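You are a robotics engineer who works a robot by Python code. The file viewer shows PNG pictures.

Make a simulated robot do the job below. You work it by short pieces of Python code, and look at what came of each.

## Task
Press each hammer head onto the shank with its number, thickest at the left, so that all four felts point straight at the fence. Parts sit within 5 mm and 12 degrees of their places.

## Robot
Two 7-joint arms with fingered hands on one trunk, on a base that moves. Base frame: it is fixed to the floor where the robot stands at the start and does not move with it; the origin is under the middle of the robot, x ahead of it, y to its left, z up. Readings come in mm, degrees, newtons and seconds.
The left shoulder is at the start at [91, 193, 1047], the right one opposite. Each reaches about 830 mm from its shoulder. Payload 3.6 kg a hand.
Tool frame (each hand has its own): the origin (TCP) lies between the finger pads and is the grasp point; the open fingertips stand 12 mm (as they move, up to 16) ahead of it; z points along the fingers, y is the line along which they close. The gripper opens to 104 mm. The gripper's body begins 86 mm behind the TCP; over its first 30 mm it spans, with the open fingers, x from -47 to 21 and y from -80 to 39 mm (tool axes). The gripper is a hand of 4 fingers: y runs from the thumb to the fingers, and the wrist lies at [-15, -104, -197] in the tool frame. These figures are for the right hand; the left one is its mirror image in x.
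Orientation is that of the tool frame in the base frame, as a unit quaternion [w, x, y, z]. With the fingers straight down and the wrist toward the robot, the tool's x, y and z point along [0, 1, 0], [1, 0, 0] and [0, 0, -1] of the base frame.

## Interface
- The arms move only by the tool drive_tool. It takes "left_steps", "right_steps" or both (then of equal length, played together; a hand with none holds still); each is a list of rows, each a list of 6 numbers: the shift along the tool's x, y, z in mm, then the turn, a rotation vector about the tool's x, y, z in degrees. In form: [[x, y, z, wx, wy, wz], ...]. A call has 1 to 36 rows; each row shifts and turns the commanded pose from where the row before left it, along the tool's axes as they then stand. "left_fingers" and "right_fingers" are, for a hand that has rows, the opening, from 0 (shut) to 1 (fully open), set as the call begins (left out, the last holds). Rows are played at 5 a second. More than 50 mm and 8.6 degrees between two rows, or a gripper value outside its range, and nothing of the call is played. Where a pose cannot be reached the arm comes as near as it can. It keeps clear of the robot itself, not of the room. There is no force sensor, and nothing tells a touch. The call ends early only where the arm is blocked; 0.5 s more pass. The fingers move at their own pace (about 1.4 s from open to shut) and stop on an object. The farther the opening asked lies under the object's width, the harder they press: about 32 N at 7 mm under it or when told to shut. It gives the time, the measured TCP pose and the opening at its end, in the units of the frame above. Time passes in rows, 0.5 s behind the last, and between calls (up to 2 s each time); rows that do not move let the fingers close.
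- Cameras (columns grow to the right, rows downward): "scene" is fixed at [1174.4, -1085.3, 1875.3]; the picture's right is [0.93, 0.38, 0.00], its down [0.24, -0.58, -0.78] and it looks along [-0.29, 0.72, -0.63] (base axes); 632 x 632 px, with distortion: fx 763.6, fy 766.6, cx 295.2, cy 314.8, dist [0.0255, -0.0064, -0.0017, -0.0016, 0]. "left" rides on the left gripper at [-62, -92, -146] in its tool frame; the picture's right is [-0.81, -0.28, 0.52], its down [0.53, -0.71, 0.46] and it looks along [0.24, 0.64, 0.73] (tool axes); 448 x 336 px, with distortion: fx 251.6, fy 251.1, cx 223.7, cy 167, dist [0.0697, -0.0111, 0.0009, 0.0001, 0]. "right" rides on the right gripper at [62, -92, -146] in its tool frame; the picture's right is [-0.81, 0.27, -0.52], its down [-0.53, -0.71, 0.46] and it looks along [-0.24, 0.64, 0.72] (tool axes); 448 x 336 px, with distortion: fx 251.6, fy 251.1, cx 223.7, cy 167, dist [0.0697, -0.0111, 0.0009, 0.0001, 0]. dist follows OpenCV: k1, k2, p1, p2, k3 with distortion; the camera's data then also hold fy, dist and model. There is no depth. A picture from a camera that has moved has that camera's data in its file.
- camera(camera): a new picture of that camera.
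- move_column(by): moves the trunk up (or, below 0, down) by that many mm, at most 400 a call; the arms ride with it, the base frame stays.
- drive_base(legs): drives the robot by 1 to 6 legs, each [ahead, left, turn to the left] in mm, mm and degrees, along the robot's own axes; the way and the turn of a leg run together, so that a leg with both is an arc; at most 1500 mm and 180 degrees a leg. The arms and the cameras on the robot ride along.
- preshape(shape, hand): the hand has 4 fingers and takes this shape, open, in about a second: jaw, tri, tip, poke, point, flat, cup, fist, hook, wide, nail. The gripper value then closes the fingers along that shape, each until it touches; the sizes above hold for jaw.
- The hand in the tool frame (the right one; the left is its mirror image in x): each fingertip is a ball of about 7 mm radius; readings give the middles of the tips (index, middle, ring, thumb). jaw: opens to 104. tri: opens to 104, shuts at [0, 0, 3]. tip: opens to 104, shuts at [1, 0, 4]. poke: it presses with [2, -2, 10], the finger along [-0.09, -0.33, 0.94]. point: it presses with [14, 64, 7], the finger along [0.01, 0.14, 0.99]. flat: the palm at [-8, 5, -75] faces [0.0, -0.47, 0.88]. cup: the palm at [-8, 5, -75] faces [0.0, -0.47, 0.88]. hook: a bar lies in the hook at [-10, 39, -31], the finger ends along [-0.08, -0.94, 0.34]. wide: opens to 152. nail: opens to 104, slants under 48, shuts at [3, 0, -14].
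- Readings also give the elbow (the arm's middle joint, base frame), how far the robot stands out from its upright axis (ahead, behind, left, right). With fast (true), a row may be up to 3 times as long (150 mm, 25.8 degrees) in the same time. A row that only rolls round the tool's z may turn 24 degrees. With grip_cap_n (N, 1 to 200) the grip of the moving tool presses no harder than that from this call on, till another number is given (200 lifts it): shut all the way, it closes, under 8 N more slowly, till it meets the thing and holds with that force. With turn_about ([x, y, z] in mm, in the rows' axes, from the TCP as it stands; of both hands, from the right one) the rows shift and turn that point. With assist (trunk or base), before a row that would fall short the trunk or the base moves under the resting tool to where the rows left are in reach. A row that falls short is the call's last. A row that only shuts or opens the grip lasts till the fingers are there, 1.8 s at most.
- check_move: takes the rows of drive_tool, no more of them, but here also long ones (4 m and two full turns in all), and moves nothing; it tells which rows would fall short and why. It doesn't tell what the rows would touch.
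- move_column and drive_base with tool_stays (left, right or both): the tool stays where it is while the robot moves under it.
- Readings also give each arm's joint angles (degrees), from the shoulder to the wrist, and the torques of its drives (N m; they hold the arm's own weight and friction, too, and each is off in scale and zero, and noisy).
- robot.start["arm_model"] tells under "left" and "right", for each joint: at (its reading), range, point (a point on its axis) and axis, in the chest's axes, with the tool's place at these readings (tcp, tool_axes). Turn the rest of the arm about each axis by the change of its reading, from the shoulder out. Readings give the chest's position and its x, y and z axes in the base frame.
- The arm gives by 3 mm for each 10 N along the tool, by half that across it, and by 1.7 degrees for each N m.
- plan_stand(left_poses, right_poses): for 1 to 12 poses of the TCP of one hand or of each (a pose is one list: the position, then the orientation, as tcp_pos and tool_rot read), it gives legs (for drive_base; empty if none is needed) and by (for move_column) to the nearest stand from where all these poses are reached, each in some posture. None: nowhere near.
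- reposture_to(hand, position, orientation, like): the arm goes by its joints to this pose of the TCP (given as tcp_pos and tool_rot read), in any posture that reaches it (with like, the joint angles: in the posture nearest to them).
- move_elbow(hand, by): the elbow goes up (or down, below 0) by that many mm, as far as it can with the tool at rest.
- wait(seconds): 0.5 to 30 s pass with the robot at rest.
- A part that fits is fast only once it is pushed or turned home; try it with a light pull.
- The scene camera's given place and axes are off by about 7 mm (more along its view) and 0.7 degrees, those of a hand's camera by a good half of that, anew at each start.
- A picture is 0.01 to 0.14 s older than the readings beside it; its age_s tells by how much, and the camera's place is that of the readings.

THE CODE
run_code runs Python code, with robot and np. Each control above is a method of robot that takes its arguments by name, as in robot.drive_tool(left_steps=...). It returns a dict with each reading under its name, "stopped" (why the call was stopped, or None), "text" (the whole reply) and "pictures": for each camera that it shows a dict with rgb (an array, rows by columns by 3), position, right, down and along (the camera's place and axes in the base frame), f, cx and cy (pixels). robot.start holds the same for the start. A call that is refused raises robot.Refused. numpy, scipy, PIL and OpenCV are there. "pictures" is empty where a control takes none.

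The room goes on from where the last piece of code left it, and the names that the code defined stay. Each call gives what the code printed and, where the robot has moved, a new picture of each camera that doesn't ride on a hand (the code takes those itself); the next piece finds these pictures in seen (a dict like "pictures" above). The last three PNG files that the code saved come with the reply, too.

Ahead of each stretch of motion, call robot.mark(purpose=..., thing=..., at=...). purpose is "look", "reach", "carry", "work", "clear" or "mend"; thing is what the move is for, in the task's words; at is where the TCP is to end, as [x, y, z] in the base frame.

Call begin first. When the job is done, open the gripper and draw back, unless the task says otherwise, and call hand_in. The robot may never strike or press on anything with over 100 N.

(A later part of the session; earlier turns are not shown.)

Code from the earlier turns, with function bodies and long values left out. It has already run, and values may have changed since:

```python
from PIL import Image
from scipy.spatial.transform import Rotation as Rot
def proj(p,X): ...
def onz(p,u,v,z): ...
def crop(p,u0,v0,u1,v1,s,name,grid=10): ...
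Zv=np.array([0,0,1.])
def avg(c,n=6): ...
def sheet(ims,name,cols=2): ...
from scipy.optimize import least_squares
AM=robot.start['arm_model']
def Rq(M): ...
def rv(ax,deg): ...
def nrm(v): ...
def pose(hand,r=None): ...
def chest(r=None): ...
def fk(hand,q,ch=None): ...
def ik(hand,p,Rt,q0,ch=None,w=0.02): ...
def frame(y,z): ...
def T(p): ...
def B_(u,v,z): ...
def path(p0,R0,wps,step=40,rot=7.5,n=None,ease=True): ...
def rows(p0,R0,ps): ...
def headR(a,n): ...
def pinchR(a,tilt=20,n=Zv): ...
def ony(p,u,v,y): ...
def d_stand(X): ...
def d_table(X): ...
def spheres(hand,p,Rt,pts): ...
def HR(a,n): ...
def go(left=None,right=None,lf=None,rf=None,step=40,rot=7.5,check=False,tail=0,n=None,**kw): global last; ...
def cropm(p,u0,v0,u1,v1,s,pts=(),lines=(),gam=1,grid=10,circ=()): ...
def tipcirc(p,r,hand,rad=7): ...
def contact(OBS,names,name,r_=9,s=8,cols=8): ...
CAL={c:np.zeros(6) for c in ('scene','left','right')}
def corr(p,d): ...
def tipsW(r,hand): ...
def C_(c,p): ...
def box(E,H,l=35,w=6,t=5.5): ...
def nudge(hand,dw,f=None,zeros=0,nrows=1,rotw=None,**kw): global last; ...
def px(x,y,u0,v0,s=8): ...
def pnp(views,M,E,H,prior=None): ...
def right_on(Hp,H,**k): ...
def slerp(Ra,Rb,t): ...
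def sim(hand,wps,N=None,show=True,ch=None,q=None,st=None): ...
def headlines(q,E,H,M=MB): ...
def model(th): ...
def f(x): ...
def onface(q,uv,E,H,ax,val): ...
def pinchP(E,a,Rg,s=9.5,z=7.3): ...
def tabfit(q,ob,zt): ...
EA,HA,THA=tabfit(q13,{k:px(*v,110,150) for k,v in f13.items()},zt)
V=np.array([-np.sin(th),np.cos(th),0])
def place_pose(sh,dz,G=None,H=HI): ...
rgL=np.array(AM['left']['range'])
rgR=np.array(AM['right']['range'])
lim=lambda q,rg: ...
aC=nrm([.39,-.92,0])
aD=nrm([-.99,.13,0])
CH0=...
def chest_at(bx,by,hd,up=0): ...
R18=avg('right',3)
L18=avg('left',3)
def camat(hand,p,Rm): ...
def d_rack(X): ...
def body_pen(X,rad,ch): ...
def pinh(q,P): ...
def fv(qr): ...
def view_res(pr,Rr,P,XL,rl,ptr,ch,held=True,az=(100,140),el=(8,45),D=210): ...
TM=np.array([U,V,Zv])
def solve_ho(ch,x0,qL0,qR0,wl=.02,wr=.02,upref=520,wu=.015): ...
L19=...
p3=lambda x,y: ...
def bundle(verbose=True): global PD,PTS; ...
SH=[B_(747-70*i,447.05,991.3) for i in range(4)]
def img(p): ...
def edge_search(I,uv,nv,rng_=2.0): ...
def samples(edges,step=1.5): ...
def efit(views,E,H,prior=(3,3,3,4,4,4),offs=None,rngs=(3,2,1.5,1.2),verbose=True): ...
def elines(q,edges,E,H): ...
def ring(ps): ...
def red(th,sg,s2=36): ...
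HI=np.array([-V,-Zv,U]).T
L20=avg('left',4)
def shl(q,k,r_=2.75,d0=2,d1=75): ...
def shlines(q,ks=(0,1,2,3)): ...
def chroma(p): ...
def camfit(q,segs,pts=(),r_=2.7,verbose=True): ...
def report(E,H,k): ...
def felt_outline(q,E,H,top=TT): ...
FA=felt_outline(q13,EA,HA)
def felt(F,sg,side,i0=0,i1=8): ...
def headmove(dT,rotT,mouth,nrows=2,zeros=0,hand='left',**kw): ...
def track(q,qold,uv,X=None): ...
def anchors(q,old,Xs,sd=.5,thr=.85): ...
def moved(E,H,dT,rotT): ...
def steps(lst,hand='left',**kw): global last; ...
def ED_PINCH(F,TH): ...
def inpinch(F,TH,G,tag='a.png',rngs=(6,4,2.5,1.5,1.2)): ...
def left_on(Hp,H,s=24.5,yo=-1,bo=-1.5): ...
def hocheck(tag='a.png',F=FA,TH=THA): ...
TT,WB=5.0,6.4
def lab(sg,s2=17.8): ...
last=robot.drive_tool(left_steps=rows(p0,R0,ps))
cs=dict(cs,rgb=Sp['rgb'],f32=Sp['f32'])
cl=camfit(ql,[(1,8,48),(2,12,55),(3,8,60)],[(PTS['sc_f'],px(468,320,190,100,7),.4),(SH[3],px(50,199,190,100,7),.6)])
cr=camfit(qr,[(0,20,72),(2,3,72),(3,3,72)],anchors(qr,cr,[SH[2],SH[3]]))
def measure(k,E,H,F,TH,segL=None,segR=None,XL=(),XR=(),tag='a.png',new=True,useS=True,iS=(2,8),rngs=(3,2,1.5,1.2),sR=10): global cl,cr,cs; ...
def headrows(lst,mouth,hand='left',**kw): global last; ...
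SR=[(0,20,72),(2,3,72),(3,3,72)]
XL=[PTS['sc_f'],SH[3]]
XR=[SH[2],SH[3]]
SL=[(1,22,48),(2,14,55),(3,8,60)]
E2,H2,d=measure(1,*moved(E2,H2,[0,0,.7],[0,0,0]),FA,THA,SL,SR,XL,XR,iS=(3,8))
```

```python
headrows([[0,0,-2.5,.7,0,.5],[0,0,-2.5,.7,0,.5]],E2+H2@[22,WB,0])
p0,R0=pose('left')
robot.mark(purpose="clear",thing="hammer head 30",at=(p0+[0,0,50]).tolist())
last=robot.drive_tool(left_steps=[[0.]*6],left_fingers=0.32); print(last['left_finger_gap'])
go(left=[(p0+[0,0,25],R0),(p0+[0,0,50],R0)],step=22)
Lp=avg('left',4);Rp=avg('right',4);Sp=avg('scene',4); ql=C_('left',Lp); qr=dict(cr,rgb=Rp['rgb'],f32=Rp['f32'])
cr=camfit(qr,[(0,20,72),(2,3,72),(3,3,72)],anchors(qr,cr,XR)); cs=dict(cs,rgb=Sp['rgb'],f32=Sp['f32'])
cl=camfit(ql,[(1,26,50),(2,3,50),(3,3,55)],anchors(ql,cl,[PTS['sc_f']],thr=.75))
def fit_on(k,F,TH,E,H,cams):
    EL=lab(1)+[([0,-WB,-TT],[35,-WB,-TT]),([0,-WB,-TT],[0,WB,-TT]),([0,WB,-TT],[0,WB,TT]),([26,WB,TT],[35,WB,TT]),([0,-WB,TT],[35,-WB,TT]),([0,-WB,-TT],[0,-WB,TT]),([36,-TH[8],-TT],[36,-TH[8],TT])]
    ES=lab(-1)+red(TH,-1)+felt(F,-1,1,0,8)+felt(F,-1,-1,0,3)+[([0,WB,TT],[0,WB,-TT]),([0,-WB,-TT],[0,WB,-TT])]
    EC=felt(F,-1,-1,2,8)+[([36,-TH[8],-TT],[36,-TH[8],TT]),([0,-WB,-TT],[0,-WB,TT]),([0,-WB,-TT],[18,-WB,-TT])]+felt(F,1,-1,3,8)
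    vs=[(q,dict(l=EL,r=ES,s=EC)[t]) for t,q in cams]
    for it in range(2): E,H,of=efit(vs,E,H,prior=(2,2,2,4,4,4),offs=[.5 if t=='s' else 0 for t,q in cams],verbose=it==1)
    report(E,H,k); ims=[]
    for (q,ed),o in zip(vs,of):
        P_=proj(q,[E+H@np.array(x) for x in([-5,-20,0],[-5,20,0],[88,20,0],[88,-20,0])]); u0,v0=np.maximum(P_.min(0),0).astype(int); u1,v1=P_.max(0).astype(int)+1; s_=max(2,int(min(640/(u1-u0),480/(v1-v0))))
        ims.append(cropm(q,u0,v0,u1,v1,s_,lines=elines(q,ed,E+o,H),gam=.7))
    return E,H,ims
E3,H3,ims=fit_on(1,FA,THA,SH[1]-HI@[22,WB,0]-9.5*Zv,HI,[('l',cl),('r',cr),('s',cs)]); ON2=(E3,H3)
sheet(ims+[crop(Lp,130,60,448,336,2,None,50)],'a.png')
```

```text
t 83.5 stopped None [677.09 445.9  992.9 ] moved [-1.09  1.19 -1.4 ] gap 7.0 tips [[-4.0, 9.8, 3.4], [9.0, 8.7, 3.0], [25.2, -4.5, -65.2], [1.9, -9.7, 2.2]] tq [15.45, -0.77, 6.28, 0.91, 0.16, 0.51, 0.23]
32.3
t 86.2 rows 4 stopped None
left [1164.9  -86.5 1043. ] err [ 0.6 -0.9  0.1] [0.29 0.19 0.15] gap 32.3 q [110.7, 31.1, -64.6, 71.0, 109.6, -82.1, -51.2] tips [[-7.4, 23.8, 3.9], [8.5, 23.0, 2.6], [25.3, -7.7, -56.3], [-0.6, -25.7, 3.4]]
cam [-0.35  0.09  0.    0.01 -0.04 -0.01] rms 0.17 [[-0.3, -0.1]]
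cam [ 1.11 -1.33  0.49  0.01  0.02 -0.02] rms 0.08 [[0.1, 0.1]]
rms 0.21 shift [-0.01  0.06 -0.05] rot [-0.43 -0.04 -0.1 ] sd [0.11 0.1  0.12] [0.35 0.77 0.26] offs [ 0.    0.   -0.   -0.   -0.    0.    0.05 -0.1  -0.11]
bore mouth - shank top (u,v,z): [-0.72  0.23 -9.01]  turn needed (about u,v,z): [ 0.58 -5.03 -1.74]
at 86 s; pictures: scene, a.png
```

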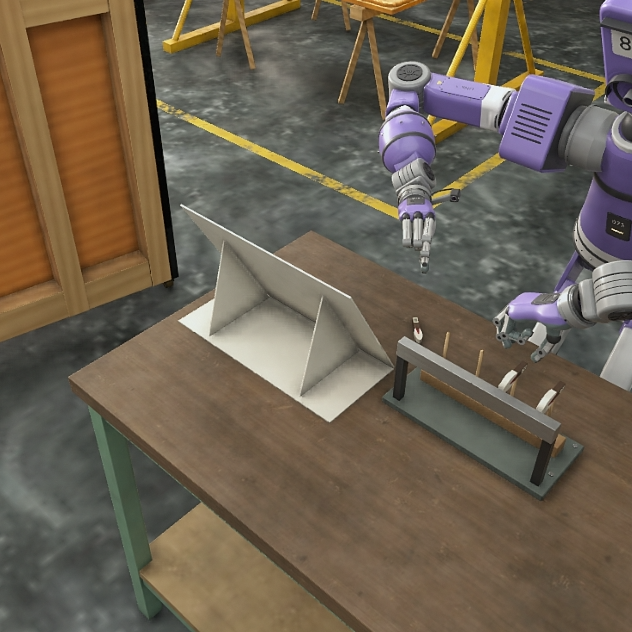

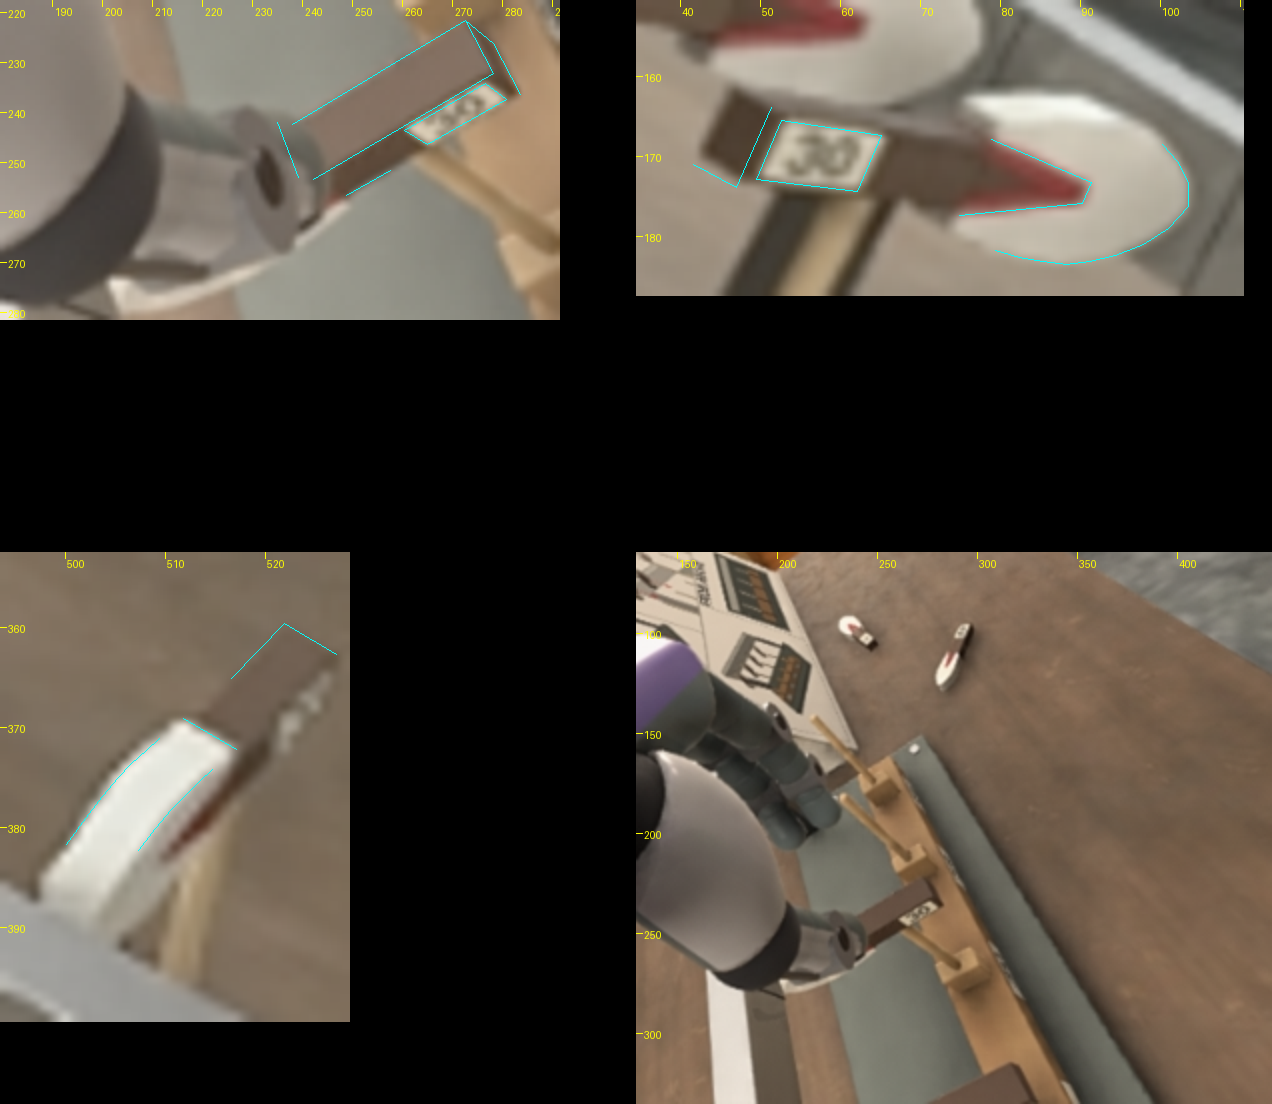

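```python
L22=Lp; cl22=cl
def around(q,X,w,s_,gam=.5):
    u,v=proj(q,X)[0]; u0,v0=int(u-w/2),int(v-w/2); return cropm(q,u0,v0,u0+w,v0+w,s_,gam=gam)
Cm=PTS['Clab']+15*aC; Dm=PTS['Dlab']+20*aD
sheet([around(C_('left',L18),Cm,44,12),around(C_('right',R18),Cm+15*aC,50,10),around(cl22,Cm,44,12),around(C_('left',L20),Cm,44,12),around(C_('right',R18),Dm,64,8),around(C_('left',L19),Dm,44,12)],'a.png',3)
```

```text
at 86 s; pictures: a.png
```

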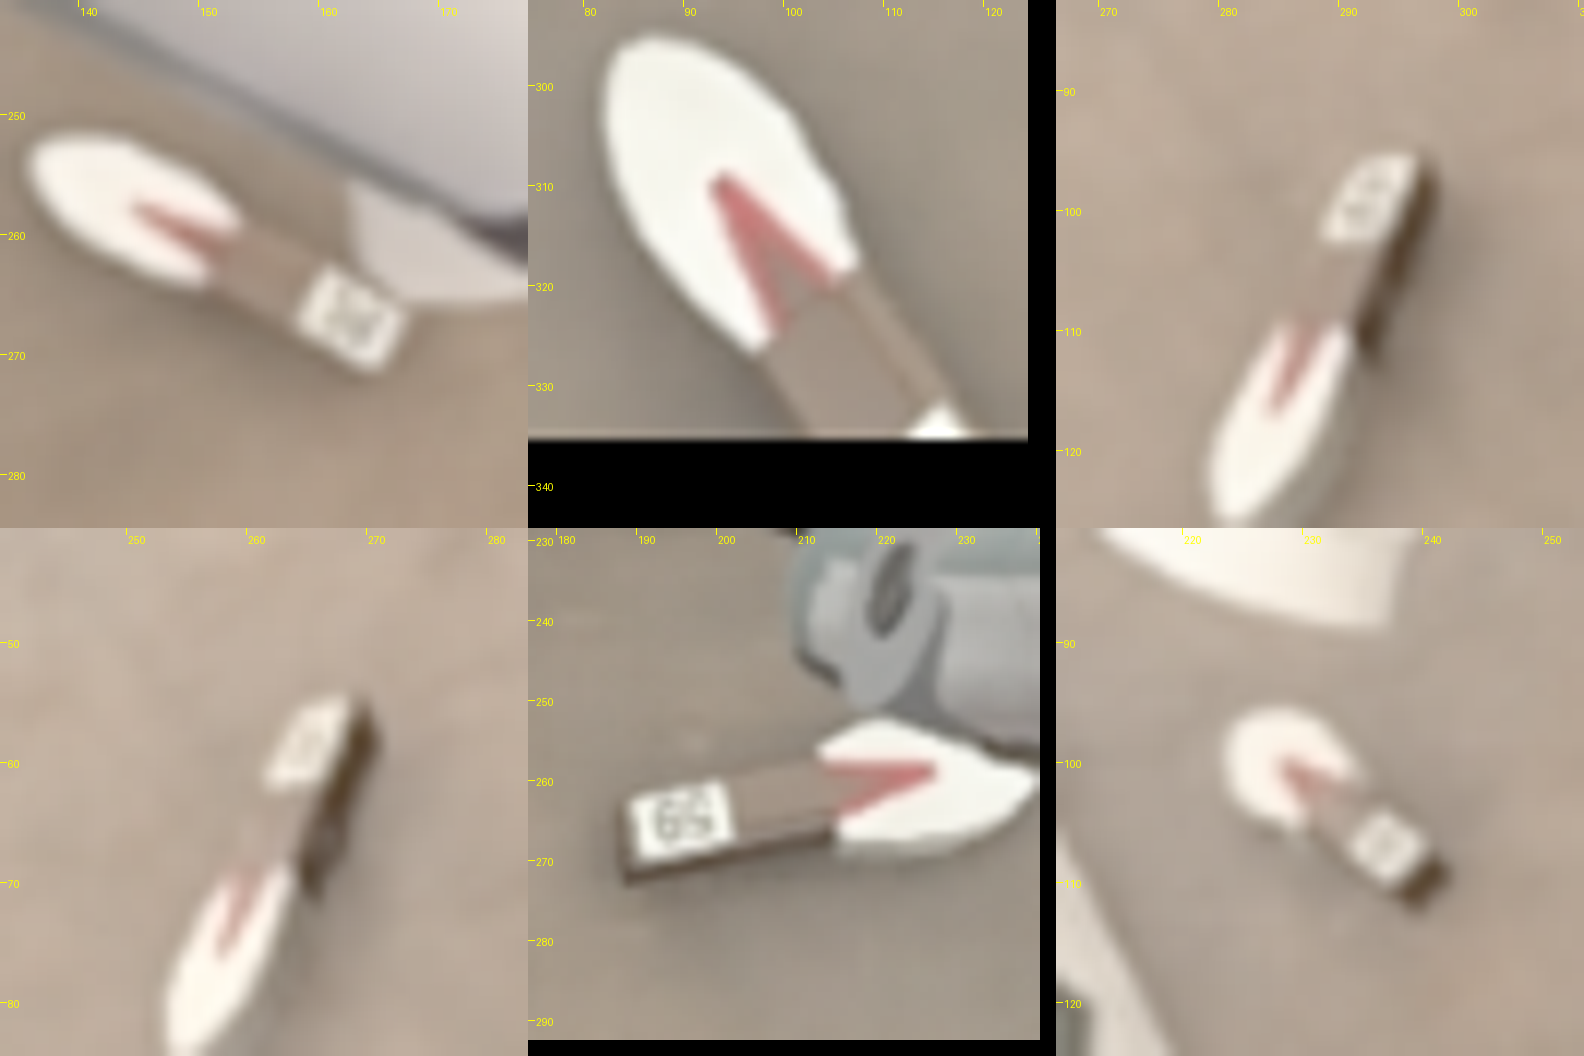

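```python
ZT=850.6; zt=ZT+10.1
q18=corr(R18,CAL['right']+PD['R18'])
apD=onz(q18,227.6,259.0,zt); aD=nrm((apD-PTS['Dlab'])*[1,1,0]); ED=PTS['Dlab']-10*aD; ED[2]=ZT+5; HD=HR(aD,Zv); print(TM@aD,np.linalg.norm(apD-PTS['Dlab'])+10,T(ED))
apC=onz(q18,93.8,309.0,zt); aC=nrm((apC-PTS['Clab'])*[1,1,0]); EC_=PTS['Clab']-10*aC; EC_[2]=ZT+5; HC=HR(aC,Zv); print(TM@aC,np.linalg.norm(apC-PTS['Clab'])+10,T(EC_))
def feltR(H,tilt=20):
    t=np.radians(tilt); return frame(H[:,1],-H[:,2]*np.cos(t)-H[:,0]*np.sin(t))
RD=feltR(HD); gD=pinchP(ED,aD,RD,s=55,z=7.2); print(T(gD),TM@RD)
ch=chest(); qR0=np.array(last['right_joint angles']); qL0=np.array(last['left_joint angles']); print(qR0,qL0)
p1,R1=pose('right'); WR=[(gD-RD[:,2]*90+15*V,slerp(R1,RD,.85)),(gD-RD[:,2]*30,RD)]
qD=sim('right',WR); go(right=WR+[(gD,RD)],check=True)
GRD=(RD.T@(ED-gD),RD.T@HD)
def left_on2(Hp,H,s=23,yo=0,bo=-1):
    Rl=frame(H[:,2],H[:,1]); return Hp+s*H[:,0]+bo*H[:,1]-Rl@np.array([0,yo,3.5]),Rl
p_,R_=left_on2(np.zeros(3),np.eye(3)); GL2=(R_.T@(-p_),R_.T)
for q0 in ([110,10,-60,70,100,-70,150],[60,20,-60,80,150,-50,100],[30,30,-30,90,100,-40,120]):
    q,e=ik('left',*place_pose(SH[2],10,GL2),q0,ch); print(q.round(),e,lim(q,rgL),T(fk('left',q,ch)[2][3]))
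```

```text
[-0.98 -0.19  0.  ] 55.55892728897728 [317.18 495.13 855.6 ]
[ 0.7  -0.72  0.  ] 53.33167342645769 [383.2 578.4 855.6]
[261.59 483.74 861.11] [[ 0.92  0.19  0.34]
 [ 0.18 -0.98  0.06]
 [ 0.34 -0.   -0.94]]
[-41.   95.8  53.8 129.1 -57.2 -11.9 146.8] [110.7  31.1 -64.6  71.  109.6 -82.1 -51.2]
0 [ 934.15   70.83 1054.92] e0.0 [-41.  92.  57. 127. -65.  -5. 156.] lim 16 stand 142 elbow [ 789.  548. 1168.]
1 [ 891.09   85.84 1047.71] e0.1 [-32.  88.  51. 122. -42.   7. 136.] lim 22 stand 137 elbow [ 795.  569. 1160.]
2 [ 854.43   97.18 1037.35] e0.0 [-33.  86.  54. 116. -48.  15. 143.] lim 28 stand 130 elbow [ 797.  576. 1157.]
3 [ 824.1   105.36 1024.3 ] e0.0 [-33.  86.  55. 111. -49.  22. 147.] lim 25 stand 121 elbow [ 797.  575. 1158.]
4 [ 800.04  110.9  1009.  ] e0.0 [-34.  88.  55. 106. -50.  27. 150.] lim 22 stand 110 elbow [ 794.  568. 1162.]
5 [782.19 114.29 991.91] e0.0 [-34.  90.  54. 101. -52.  30. 153.] lim 19 stand 99 elbow [ 791.  558. 1167.]
6 [770.5  116.04 973.47] e0.0 [-35.  93.  53.  97. -53.  33. 156.] lim 16 stand 87 elbow [ 788.  544. 1173.]
7 [764.89 116.66 954.14] e0.0 [-36.  96.  51.  94. -54.  34. 160.] lim 12 stand 76 elbow [ 785.  529. 1179.]
8 [765.54 114.76 932.68] e0.0 [-38. 100.  50.  92. -55.  34. 163.] lim 9 stand 64 elbow [ 783.  513. 1183.]
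9 [773.08 105.05 904.38] e0.0 [-42. 104.  48.  90. -54.  31. 166.] lim 6 stand 43 elbow [ 781.  487. 1187.]
10 [779.22  99.11 889.3 ] e0.0 [-44. 107.  47.  89. -53.  29. 167.] lim 5 stand 31 elbow [ 781.  473. 1187.]
12 rows: every row is in reach
right fingertips at the last pose, as now bent (base frame): [[788.0, 74.0, 857.0], [767.0, 106.0, 901.0], [750.0, 112.0, 903.0], [796.0, 122.0, 858.0]]
[ 129.   -9. -105.   48.   87. -115.  141.] 0.02213676019532662 0.0 [ 721.74  649.7  1223.68]
[ 133.  -10. -113.   48.   95. -111.  141.] 0.017107754023126222 4.0 [ 717.03  653.59 1236.95]
[ 129.   -9. -105.   48.   87. -115.  141.] 0.039003873270906576 0.0 [ 721.78  649.69 1223.67]
at 86 s; pictures: scene
```

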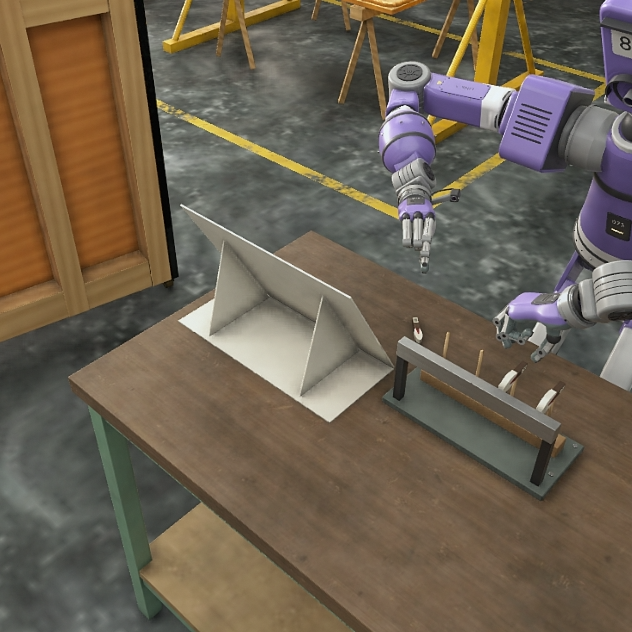

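```python
def chest_at(ur,vr,hd=0,up=0):
    b_=B_(ur,vr,0); Rz=rv(Zv,-110.8+hd); return b_+Rz@(CH0[0]+np.array([-.17,0,.95])*up), Rz@rv([0,1,0],-.058*up)@CH0[1]
def best(hand,p,Rm,ch,starts):
    rg=np.array(AM[hand]['range']); out=[]
    for q0 in starts:
        q0=np.array(q0,float)
        def f(q):
            a,b,pts=fk(hand,q,ch); X,rad=spheres(hand,a,b,pts)
            return np.r_[a-p,np.degrees(Rot.from_matrix(b@Rm.T).as_rotvec())*3,.003*(q-q0),.05*np.maximum(0,30-np.minimum(q-rg[:,0],rg[:,1]-q)),.02*body_pen(X,rad,ch)]
        s=least_squares(f,q0,max_nfev=40); out.append((s.cost,s.x))
    c,q=min(out,key=lambda t:t[0]); return '%s lim %d'%(q.round().astype(int),lim(q,rg))
RC=pinchR(aC,20); gC=pinchP(EC_,aC,RC)
for st in [(606,1016,0,0),(500,1016,0,0),(420,1016,0,0),(420,1060,0,0),(480,1016,0,100),(420,1016,15,0),(500,1060,0,0)]:
    ch=chest_at(*st); print(st)
    print('   L place3 mirrored',best('left',*place_pose(SH[2],10,GL2),ch,[[130,0,-100,50,95,-100,140]]),' L place4',best('left',*place_pose(SH[3],10),ch,[[105,25,-60,70,100,-80,-55]]))
    print('   R D',best('right',gD,RD,ch,[[-30,100,35,95,50,-30,60]]),' R C',best('right',gC,RC,ch,[[-50,125,48,135,30,-80,150],[28,36,-22,140,0,-100,87]]))
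```

```text
(606, 1016, 0, 0)
   L place3 mirrored [ 137  -12 -122   49  105 -106  140] lim 9  L place4 [107  13 -63  66  97 -76 -46] lim 36
   R D [-43 111  39  89 137 -23 -21] lim 23  R C [ 39  49 -31 137  11 -96  99] lim 7
(500, 1016, 0, 0)
   L place3 mirrored [ 143    6 -125   71  103 -100  142] lim 15  L place4 [104  27 -60  73 102 -81 -52] lim 34
   R D [-40 121  34 102  92 -11  35] lim 26  R C [  29   -1  -22  133  -28 -100   60] lim 11
(420, 1016, 0, 0)
   L place3 mirrored [ 144   19 -125   79   96 -100  140] lim 15  L place4 [104  36 -58  73 106 -85 -60] lim 30
   R D [-45 129  41 107  51 -17  82] lim 18  R C [  33   -7  -34  125  -37 -103   68] lim 12
(420, 1060, 0, 0)
   L place3 mirrored [ 139   13 -125   63   95  -99  130] lim 16  L place4 [111  28 -67  54 111 -85 -70] lim 30
   R D [-48 134  45  96  73 -14  62] lim 13  R C [  41   -4  -33  117  -30 -103   72] lim 12
(480, 1016, 0, 100)
   L place3 mirrored [ 124    8 -124   67   92  -96  144] lim 19  L place4 [ 91  27 -62  66 101 -75 -64] lim 40
   R D [-65 132  39  89  -2  -2 130] lim 1  R C [ 21   7 -29 117 -26 -86  79] lim 27
(420, 1016, 15, 0)
   L place3 mirrored [ 138   -5 -122   58   97  -99  128] lim 16  L place4 [113  10 -69  49 111 -85 -71] lim 30
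   R D [-36 101  35 117  51 -24  71] lim 27  R C [  25   -6  -20  136  -40 -103   65] lim 8
(500, 1060, 0, 0)
   L place3 mirrored [ 137    1 -124   52   99 -102  131] lim 13  L place4 [108  19 -60  54 102 -84 -62] lim 31
   R D [-45 127  39  91 120 -12  10] lim 20  R C [  40    9  -26  125  -17 -103   72] lim 12
at 86 s; pictures: none, as the robot has not moved
```

```python
def solve_ho(ch,x0,qL0,qR0,G,lon,wl=.02,wr=.02,upref=480,wu=.015):
    def f(x):
        qL,qr=x[:7],x[7:]
        pl,Rl,ptl=fk('left',qL,ch); pr,Rr,ptr=fk('right',qr,ch)
        H=Rr@G[1]; Hp=pr+Rr@G[0]
        p1,R1_=lon(Hp,H)
        res=[(pl-p1),np.degrees(Rot.from_matrix(Rl@R1_.T).as_rotvec())*3,wl*(qL-qL0),wr*(qr-qR0)]
        for q,rg in((qL,rgL),(qr,rgR)): res.append(.5*np.maximum(0,15-np.minimum(q-rg[:,0],rg[:,1]-q)))
        for hand,p,Rt,pts in(('left',pl,Rl,ptl),('right',pr,Rr,ptr)):
            X,rad=spheres(hand,p,Rt,pts); X=np.vstack([X,Hp+60*H[:,0]]); rad=np.r_[rad,25]
            res+=[.3*np.maximum(0,rad+40-d_stand(X)),.3*np.maximum(0,rad+45-d_table(X)),.3*np.maximum(0,rad+40-d_rack(X)),.3*body_pen(X,rad,ch)]
        t=T(pl); res.append([.05*max(0,t[1]-620),.01*(t[2]-950),wu*(t[0]-upref)])
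        return np.concatenate(res)
    s=least_squares(f,x0,max_nfev=60); x=s.x
    pr,Rr,_=fk('right',x[7:],ch)
    return s.cost,x,pr+Rr@G[0],Rr@G[1]
SOL={}
for st in [(606,1016,0,0),(500,1016,0,0)]:
    ch=chest_at(*st); SOL[st[0]]=[]
    for a_,n_ in [([-1,0,0],[0,-.7,.7]),([0,0,-1],[-1,0,0]),([-.5,-.8,0],[-.6,.4,.7]),([0,-.7,-.7],[-1,0,0]),([0,1,0],[-.7,0,.7])]:
        H=HR(TM.T@a_,TM.T@nrm(n_)); Hp=B_(450,520,1060); Rr=H@GRD[1].T
        ql,_=ik('left',*left_on2(Hp,H),[125,10,-90,70,100,-80,90],ch); qr,_=ik('right',Hp-Rr@GRD[0],Rr,[0,90,30,110,70,-30,40],ch)
        so=solve_ho(ch,np.r_[ql,qr],np.array([125,15,-95,70,105,-90,70.]),np.array([-20,100,34,102,70,-20,55.]),GRD,left_on2,upref=st[0]-100); SOL[st[0]].append(so)
        Rr=so[3]@GRD[1].T; pr=so[2]-Rr@GRD[0]
        print(st[0],'%.2f'%so[0],so[1].round(),T(so[2]),(TM@so[3]).T.ravel(),pinh(camat('right',pr,Rr),SH[2]).round())
```

```text
606 2.73 [124.  17. -95. 119.  64. -59.  40. -34.  98.  36. 124. 144. -40.  84.] [493.52 599.39 974.69] [-0.37  0.92 -0.13  0.06 -0.12 -0.99 -0.93 -0.38 -0.01] [-38. 144.]
606 3.74 [ 131.   21. -110.  126.   28.  -49.   41.  -39.  106.   29.  129.   89.   11.  117.] [500.32 540.34 999.36] [-0.14  0.77 -0.62 -0.06 -0.63 -0.77 -0.99 -0.07  0.13] [111. 176.]
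606 8.72 [ 70.   9. -45.  96. 149. -57. 106. -51. 114.  52. 111.  62.  93.  25.] [ 478.11  645.12 1213.88] [-0.51 -0.86 -0.02 -0.33  0.18  0.93 -0.79  0.48 -0.38] [  57. 1248.]
606 7.03 [ 36.  -8. -36. 107. 149. -11. 144. -32. 104.  39. 119.  79.  19.  70.] [ 486.7   505.39 1114.11] [-0.65 -0.18 -0.74 -0.1  -0.94  0.32 -0.75  0.29  0.59] [172. 275.]
606 2.71 [123.  17. -94. 118.  66. -58.  34. -30.  95.  32. 127. 139. -35.  88.] [490.2  598.91 975.84] [-0.29  0.94 -0.15  0.06 -0.14 -0.99 -0.95 -0.3  -0.01] [-18. 155.]
500 2.71 [123.  17. -94. 118.  66. -58.  34. -30.  95.  32. 127. 139. -35.  88.] [384.49 598.92 975.65] [-0.3   0.94 -0.15  0.06 -0.14 -0.99 -0.95 -0.3  -0.01] [  4. 195.]
500 3.78 [ 132.   20. -111.  127.   26.  -50.   43.  -39.  106.   29.  129.   88.   12.  117.] [ 394.43  542.31 1000.34] [-0.14  0.76 -0.63 -0.06 -0.65 -0.76 -0.99 -0.07  0.14] [109. 215.]
500 8.32 [ 67.  -9. -47.  69. 150. -77.  94. -48. 102.  41. 106.  55.  95.  27.] [ 306.06  648.82 1148.96] [-0.65 -0.76  0.01 -0.19  0.18  0.96 -0.74  0.62 -0.26] [  1. 534.]
500 6.78 [ 26.  -8. -38. 111. 149. -18. 136. -29.  96.  33. 126.  76.  21.  64.] [ 380.54  556.74 1096.56] [-0.65 -0.23 -0.73 -0.09 -0.92  0.37 -0.76  0.31  0.58] [140. 252.]
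500 2.71 [123.  17. -94. 118.  66. -58.  34. -30.  95.  32. 127. 139. -35.  88.] [384.21 598.91 975.83] [-0.29  0.94 -0.15  0.06 -0.14 -0.99 -0.95 -0.3  -0.01] [  5. 195.]
at 86 s; pictures: none, as the robot has not moved
```

```python
ch=chest_at(520,1016); qPl=np.array([142,3,-125,68,103,-101,142.]); qD=np.array([-40,119,34,100,70,-14,55.]); S2=[]
rng=np.random.default_rng(1)
for a_,n_ in [([-1,0,0],[0,-.5,.85]),([-.7,.7,0],[-.5,-.5,.7]),([-.7,.7,0],[-.7,-.7,0]),([0,1,0],[-.7,0,.7]),([0,1,0],[0,0,1]),([-.5,.5,-.7],[-.7,-.7,0]),([-.5,.7,.5],[-.3,-.7,.7])]:
    H=HR(TM.T@a_,TM.T@nrm(n_)); Hp=B_(430,530,1020); Rr=H@GRD[1].T
    ql,_=ik('left',*left_on2(Hp,H),[130,10,-110,90,90,-80,100],ch); qr,_=ik('right',Hp-Rr@GRD[0],Rr,[-20,110,34,110,90,-40,55],ch)
    so=solve_ho(ch,np.r_[ql,qr],.65*qPl+.35*qL0,qD,GRD,left_on2,wl=.03,upref=470); S2.append(so)
    Rr=so[3]@GRD[1].T; pr=so[2]-Rr@GRD[0]; _,Rl_=left_on2(so[2],so[3]); ang=lambda A,B:np.degrees(Rot.from_matrix(A.T@B).magnitude()).round()
    print('%.2f'%so[0],so[1].round(),T(so[2]),(TM@so[3]).T.ravel(),'turns R',ang(RD,Rr),'L',ang(pose('left')[1],Rl_),ang(Rl_,HI@GL2[1].T))
```

```text
4.93 [132.  16. -97. 124.  62. -72.  75. -51. 118.  61. 103. 149. -69.  74.] [444.67 602.31 999.39] [-0.77  0.63 -0.08  0.06 -0.06 -1.   -0.63 -0.77  0.  ] turns R 98.0 L 52.0 129.0
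4.68 [130.  20. -97. 122.  69. -63.  54. -51. 109.  57. 115. 149. -53.  82.] [448.02 602.43 988.68] [-0.58  0.81 -0.08  0.1  -0.03 -0.99 -0.81 -0.58 -0.06] turns R 107.0 L 37.0 144.0
4.66 [128.  21. -95. 120.  74. -62.  47. -51. 108.  57. 116. 149. -52.  86.] [447.76 601.78 985.85] [-0.54  0.84 -0.03  0.09  0.02 -1.   -0.84 -0.54 -0.09] turns R 111.0 L 34.0 148.0
4.66 [128.  21. -95. 120.  74. -62.  47. -51. 108.  57. 116. 149. -52.  86.] [447.76 601.77 985.85] [-0.54  0.84 -0.03  0.09  0.02 -1.   -0.84 -0.54 -0.09] turns R 111.0 L 34.0 148.0
4.66 [128.  21. -95. 120.  74. -61.  46. -51. 108.  57. 117. 149. -51.  86.] [447.9  601.77 985.34] [-0.53  0.85 -0.03  0.09  0.03 -1.   -0.84 -0.53 -0.09] turns R 112.0 L 34.0 148.0
4.66 [128.  21. -95. 120.  74. -62.  47. -51. 108.  57. 116. 149. -52.  86.] [447.75 601.77 985.86] [-0.54  0.84 -0.03  0.09  0.02 -1.   -0.84 -0.54 -0.09] turns R 111.0 L 34.0 148.0
4.66 [128.  21. -95. 120.  74. -62.  47. -51. 108.  57. 116. 149. -51.  86.] [447.75 601.77 985.86] [-0.54  0.84 -0.03  0.09  0.02 -1.   -0.84 -0.54 -0.09] turns R 111.0 L 34.0 148.0
at 86 s; pictures: none, as the robot has not moved
```

```python
def chk(hand,wps,st=None):
    st=st or pose(hand); ps=[]; p,Rm=st
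    c=robot.check_move(**{hand+'_steps':rows(p,Rm,wps)}); print(hand,c['text'].split('\n')[0]); return c
HO=HR(TM.T@nrm([-.68,.73,-.08]),TM.T@nrm([-.73,-.68,0.0])); HpO=B_(525,600,1000)
RRo=HO@GRD[1].T; pRo=HpO-RRo@GRD[0]; pLo,RLo=left_on2(HpO,HO)
p1,R1=pose('right')
WR=[(gD-RD[:,2]*90+15*V,slerp(R1,RD,.85)),(gD-RD[:,2]*30,RD),(gD,RD),(gD+[0,0,50]+20*V,RD),((gD+pRo)/2+[0,0,60],slerp(RD,RRo,.5)),(pRo,RRo)]
for i in (3,5,6): chk('right',WR[:i])
p3_,R3_=place_pose(SH[2],10,GL2)
WL=[(pLo+[0,0,70],RLo),(pLo,RLo),(pLo+[0,0,50]-40*V,slerp(RLo,R3_,.3)),(p3_+[0,0,50],R3_),(p3_,R3_),(p3_-[0,0,32],R3_)]
for i in (2,4,6): chk('left',WL[:i])
print(robot.plan_stand(left_poses=[list(map(float,p))+Rq(Rm) for p,Rm in WL[1:]],right_poses=[list(map(float,p))+Rq(Rm) for p,Rm in (WR[2],WR[5],(gC,RC))])['text'])
```

```text
right every row is in reach
right right hand would fall short: row 5 (row 5: joint 2, 7 at its end (1 is at the shoulder); short by 17.0 mm and 6.0 degrees; another posture of the arm reaches the last pose; with assist the robot looks for a place from which the rows are in reach)
right right hand would fall short: row 5, 6 (row 5: joint 2, 7 at its end (1 is at the shoulder); short by 17.0 mm and 6.0 degrees; another posture of the arm reaches the last pose; with assist the robot looks for a place from which the rows are in reach)
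left every row is in reach
left every row is in reach
left every row is in reach
legs: [[0.0, -75.0, 0.0], [0.0, 0.0, -15.0]]
by: 0.0
at 86 s; pictures: scene
```

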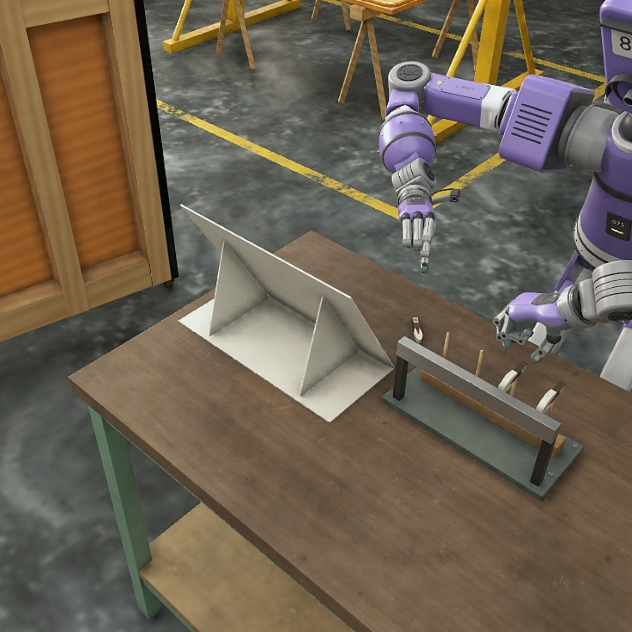

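```python
import inspect, time
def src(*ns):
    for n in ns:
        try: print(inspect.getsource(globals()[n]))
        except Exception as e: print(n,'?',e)
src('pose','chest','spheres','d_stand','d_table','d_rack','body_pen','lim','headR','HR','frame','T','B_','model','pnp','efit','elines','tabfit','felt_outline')
```

```text
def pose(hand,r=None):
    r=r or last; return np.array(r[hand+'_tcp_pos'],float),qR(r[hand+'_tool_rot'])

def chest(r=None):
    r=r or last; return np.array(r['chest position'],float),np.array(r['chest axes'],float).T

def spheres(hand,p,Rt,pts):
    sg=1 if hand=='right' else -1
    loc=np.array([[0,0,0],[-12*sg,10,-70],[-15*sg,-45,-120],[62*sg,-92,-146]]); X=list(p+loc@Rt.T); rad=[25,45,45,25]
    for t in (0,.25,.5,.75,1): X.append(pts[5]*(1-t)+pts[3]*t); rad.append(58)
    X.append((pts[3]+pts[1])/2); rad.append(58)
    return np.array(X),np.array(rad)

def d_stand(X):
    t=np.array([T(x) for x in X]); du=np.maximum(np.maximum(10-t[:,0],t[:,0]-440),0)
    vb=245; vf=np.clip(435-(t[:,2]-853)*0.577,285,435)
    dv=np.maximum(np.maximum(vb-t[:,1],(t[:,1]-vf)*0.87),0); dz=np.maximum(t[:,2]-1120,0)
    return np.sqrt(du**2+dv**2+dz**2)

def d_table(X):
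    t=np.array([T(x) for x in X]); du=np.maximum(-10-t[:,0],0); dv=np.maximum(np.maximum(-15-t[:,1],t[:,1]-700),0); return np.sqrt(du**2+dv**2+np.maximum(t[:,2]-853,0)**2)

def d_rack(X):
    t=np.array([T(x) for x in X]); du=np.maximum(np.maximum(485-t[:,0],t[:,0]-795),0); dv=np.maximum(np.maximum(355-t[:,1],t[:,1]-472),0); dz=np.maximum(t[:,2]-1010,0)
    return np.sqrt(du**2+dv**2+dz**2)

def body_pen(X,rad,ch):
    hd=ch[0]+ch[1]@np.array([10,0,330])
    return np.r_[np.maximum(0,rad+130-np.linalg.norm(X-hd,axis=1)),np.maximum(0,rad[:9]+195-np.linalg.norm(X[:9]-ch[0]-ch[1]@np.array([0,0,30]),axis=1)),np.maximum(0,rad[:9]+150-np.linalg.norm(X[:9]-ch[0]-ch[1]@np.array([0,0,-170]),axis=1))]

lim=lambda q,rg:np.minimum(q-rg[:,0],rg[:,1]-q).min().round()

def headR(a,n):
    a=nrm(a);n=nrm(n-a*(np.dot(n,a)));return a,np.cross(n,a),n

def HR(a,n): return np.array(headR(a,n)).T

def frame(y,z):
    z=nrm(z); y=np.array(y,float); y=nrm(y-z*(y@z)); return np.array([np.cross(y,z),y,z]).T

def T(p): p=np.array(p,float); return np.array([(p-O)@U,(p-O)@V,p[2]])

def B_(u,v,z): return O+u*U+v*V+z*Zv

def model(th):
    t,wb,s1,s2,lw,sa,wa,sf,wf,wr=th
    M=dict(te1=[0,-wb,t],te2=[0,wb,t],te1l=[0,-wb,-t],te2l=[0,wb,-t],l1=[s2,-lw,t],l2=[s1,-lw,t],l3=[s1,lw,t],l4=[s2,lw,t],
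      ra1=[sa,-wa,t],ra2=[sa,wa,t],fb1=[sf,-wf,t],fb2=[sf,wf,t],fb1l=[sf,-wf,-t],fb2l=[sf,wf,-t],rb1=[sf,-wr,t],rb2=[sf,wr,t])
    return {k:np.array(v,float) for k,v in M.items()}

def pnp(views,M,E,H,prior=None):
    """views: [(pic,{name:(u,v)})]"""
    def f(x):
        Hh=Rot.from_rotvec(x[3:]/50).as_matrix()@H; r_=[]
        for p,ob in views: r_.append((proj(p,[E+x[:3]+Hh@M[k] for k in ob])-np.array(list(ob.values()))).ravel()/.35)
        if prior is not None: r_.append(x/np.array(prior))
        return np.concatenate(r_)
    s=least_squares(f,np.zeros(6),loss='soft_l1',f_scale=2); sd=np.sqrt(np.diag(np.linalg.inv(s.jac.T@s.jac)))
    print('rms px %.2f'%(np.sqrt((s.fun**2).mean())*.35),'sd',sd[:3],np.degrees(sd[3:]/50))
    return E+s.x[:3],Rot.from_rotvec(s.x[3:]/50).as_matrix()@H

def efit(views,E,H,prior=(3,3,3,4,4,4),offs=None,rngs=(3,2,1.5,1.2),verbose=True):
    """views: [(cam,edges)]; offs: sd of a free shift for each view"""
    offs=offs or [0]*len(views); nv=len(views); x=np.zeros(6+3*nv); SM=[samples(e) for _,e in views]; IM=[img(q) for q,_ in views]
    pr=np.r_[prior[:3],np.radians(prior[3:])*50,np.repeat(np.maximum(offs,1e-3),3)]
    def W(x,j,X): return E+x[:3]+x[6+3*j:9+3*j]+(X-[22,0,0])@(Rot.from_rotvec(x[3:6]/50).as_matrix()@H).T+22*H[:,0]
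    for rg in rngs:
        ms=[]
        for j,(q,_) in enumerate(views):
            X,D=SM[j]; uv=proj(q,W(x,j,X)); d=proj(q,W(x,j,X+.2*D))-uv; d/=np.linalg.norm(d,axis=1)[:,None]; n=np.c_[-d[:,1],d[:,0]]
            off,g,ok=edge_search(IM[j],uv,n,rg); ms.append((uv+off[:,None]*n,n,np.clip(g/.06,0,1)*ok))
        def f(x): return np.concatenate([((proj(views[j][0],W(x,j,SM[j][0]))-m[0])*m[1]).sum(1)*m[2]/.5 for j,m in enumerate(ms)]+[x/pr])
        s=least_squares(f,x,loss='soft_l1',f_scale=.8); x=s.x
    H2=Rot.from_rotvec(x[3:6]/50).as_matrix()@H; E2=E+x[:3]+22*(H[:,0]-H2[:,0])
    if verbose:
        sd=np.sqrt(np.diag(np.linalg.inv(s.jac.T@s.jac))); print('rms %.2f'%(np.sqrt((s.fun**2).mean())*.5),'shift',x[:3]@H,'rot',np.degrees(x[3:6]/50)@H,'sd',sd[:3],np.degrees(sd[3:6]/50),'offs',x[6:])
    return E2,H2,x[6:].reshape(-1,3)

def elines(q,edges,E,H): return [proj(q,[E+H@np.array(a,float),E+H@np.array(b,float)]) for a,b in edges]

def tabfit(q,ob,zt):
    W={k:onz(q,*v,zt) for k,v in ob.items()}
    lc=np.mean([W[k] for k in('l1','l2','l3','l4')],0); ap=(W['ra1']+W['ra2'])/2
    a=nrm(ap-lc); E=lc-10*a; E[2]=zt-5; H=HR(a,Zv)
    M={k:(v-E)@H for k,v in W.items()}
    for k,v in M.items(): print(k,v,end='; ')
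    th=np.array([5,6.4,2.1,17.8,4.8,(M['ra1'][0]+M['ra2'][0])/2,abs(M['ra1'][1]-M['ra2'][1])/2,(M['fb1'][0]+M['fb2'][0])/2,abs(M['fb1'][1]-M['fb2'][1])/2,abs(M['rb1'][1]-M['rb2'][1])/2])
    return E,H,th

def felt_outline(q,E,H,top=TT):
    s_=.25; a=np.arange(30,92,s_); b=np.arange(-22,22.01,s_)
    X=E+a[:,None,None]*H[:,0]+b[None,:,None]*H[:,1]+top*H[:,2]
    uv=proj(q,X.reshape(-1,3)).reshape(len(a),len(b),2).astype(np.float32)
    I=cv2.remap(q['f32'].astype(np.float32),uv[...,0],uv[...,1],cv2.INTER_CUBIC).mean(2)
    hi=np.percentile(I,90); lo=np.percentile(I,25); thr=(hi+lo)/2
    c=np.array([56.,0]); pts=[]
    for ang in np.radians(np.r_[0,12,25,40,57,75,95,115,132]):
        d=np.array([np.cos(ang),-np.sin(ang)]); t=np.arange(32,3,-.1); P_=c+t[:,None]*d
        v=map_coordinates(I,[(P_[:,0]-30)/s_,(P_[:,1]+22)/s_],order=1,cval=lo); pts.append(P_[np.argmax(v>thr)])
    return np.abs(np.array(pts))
at 86 s; pictures: none, as the robot has not moved
```

```python
Sp=avg('scene',3); Rp=avg('right',2); Lp=avg('left',2)
Image.fromarray(Sp['rgb']).resize((1264,1264),Image.BICUBIC).save('a.png')
sheet([Image.fromarray(Lp['rgb']).resize((896,672),Image.BICUBIC),Image.fromarray(Rp['rgb']).resize((896,672),Image.BICUBIC)],'b.png')
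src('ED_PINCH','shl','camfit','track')
print(last['text'])
print(rgL,rgR)
```

```text
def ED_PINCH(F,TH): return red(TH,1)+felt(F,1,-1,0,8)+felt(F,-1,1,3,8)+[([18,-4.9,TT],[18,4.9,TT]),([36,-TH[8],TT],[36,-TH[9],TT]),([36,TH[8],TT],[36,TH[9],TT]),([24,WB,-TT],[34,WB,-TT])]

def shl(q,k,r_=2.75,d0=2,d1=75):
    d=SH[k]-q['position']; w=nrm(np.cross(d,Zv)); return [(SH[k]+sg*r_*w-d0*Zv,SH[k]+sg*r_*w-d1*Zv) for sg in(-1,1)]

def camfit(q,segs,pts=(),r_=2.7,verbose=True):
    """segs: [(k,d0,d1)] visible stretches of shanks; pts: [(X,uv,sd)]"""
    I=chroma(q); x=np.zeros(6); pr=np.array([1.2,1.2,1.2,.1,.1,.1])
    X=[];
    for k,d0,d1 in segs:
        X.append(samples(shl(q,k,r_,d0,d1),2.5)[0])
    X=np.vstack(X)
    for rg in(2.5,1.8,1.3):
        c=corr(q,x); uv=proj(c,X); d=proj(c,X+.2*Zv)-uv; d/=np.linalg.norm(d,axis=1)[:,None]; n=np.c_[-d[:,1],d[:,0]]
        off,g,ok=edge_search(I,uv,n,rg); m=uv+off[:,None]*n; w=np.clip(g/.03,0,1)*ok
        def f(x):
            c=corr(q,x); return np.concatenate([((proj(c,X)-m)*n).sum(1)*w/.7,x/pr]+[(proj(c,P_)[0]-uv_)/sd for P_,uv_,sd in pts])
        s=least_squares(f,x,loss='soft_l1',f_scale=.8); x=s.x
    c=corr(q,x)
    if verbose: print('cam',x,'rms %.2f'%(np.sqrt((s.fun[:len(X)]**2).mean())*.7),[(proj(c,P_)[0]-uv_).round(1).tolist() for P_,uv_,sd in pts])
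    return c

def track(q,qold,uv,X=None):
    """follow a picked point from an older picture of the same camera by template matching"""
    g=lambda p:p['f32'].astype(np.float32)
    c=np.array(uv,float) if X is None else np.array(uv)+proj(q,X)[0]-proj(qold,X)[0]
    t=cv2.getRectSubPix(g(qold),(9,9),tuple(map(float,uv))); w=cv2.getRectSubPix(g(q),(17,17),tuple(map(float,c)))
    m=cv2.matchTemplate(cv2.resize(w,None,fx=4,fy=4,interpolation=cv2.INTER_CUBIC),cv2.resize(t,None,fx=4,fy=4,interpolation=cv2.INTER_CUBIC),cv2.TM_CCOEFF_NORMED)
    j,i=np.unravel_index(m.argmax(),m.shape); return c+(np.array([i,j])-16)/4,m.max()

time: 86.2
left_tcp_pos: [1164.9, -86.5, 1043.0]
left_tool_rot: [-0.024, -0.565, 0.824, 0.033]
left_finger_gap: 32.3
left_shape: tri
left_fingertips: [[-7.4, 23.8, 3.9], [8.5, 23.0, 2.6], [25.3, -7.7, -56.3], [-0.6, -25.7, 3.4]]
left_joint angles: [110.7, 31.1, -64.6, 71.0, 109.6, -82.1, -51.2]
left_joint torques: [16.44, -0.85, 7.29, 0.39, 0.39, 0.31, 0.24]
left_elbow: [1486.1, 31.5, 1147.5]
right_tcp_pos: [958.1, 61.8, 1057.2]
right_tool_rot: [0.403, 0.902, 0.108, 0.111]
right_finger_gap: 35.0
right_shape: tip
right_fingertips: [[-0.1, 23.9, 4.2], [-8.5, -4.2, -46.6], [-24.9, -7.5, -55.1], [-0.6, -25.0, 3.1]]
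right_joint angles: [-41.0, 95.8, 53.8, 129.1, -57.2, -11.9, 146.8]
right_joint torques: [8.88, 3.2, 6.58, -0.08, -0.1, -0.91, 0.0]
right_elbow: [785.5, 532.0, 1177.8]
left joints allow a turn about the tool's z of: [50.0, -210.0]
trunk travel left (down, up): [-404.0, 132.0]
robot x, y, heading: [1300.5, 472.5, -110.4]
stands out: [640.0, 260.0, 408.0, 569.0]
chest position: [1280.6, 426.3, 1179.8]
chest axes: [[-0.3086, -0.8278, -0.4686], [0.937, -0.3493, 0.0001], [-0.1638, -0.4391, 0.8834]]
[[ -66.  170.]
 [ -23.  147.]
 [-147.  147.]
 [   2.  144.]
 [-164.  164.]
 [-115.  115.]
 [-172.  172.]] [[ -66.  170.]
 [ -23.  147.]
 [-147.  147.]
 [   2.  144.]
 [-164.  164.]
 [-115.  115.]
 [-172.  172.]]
at 86 s; pictures: a.png, b.png
```

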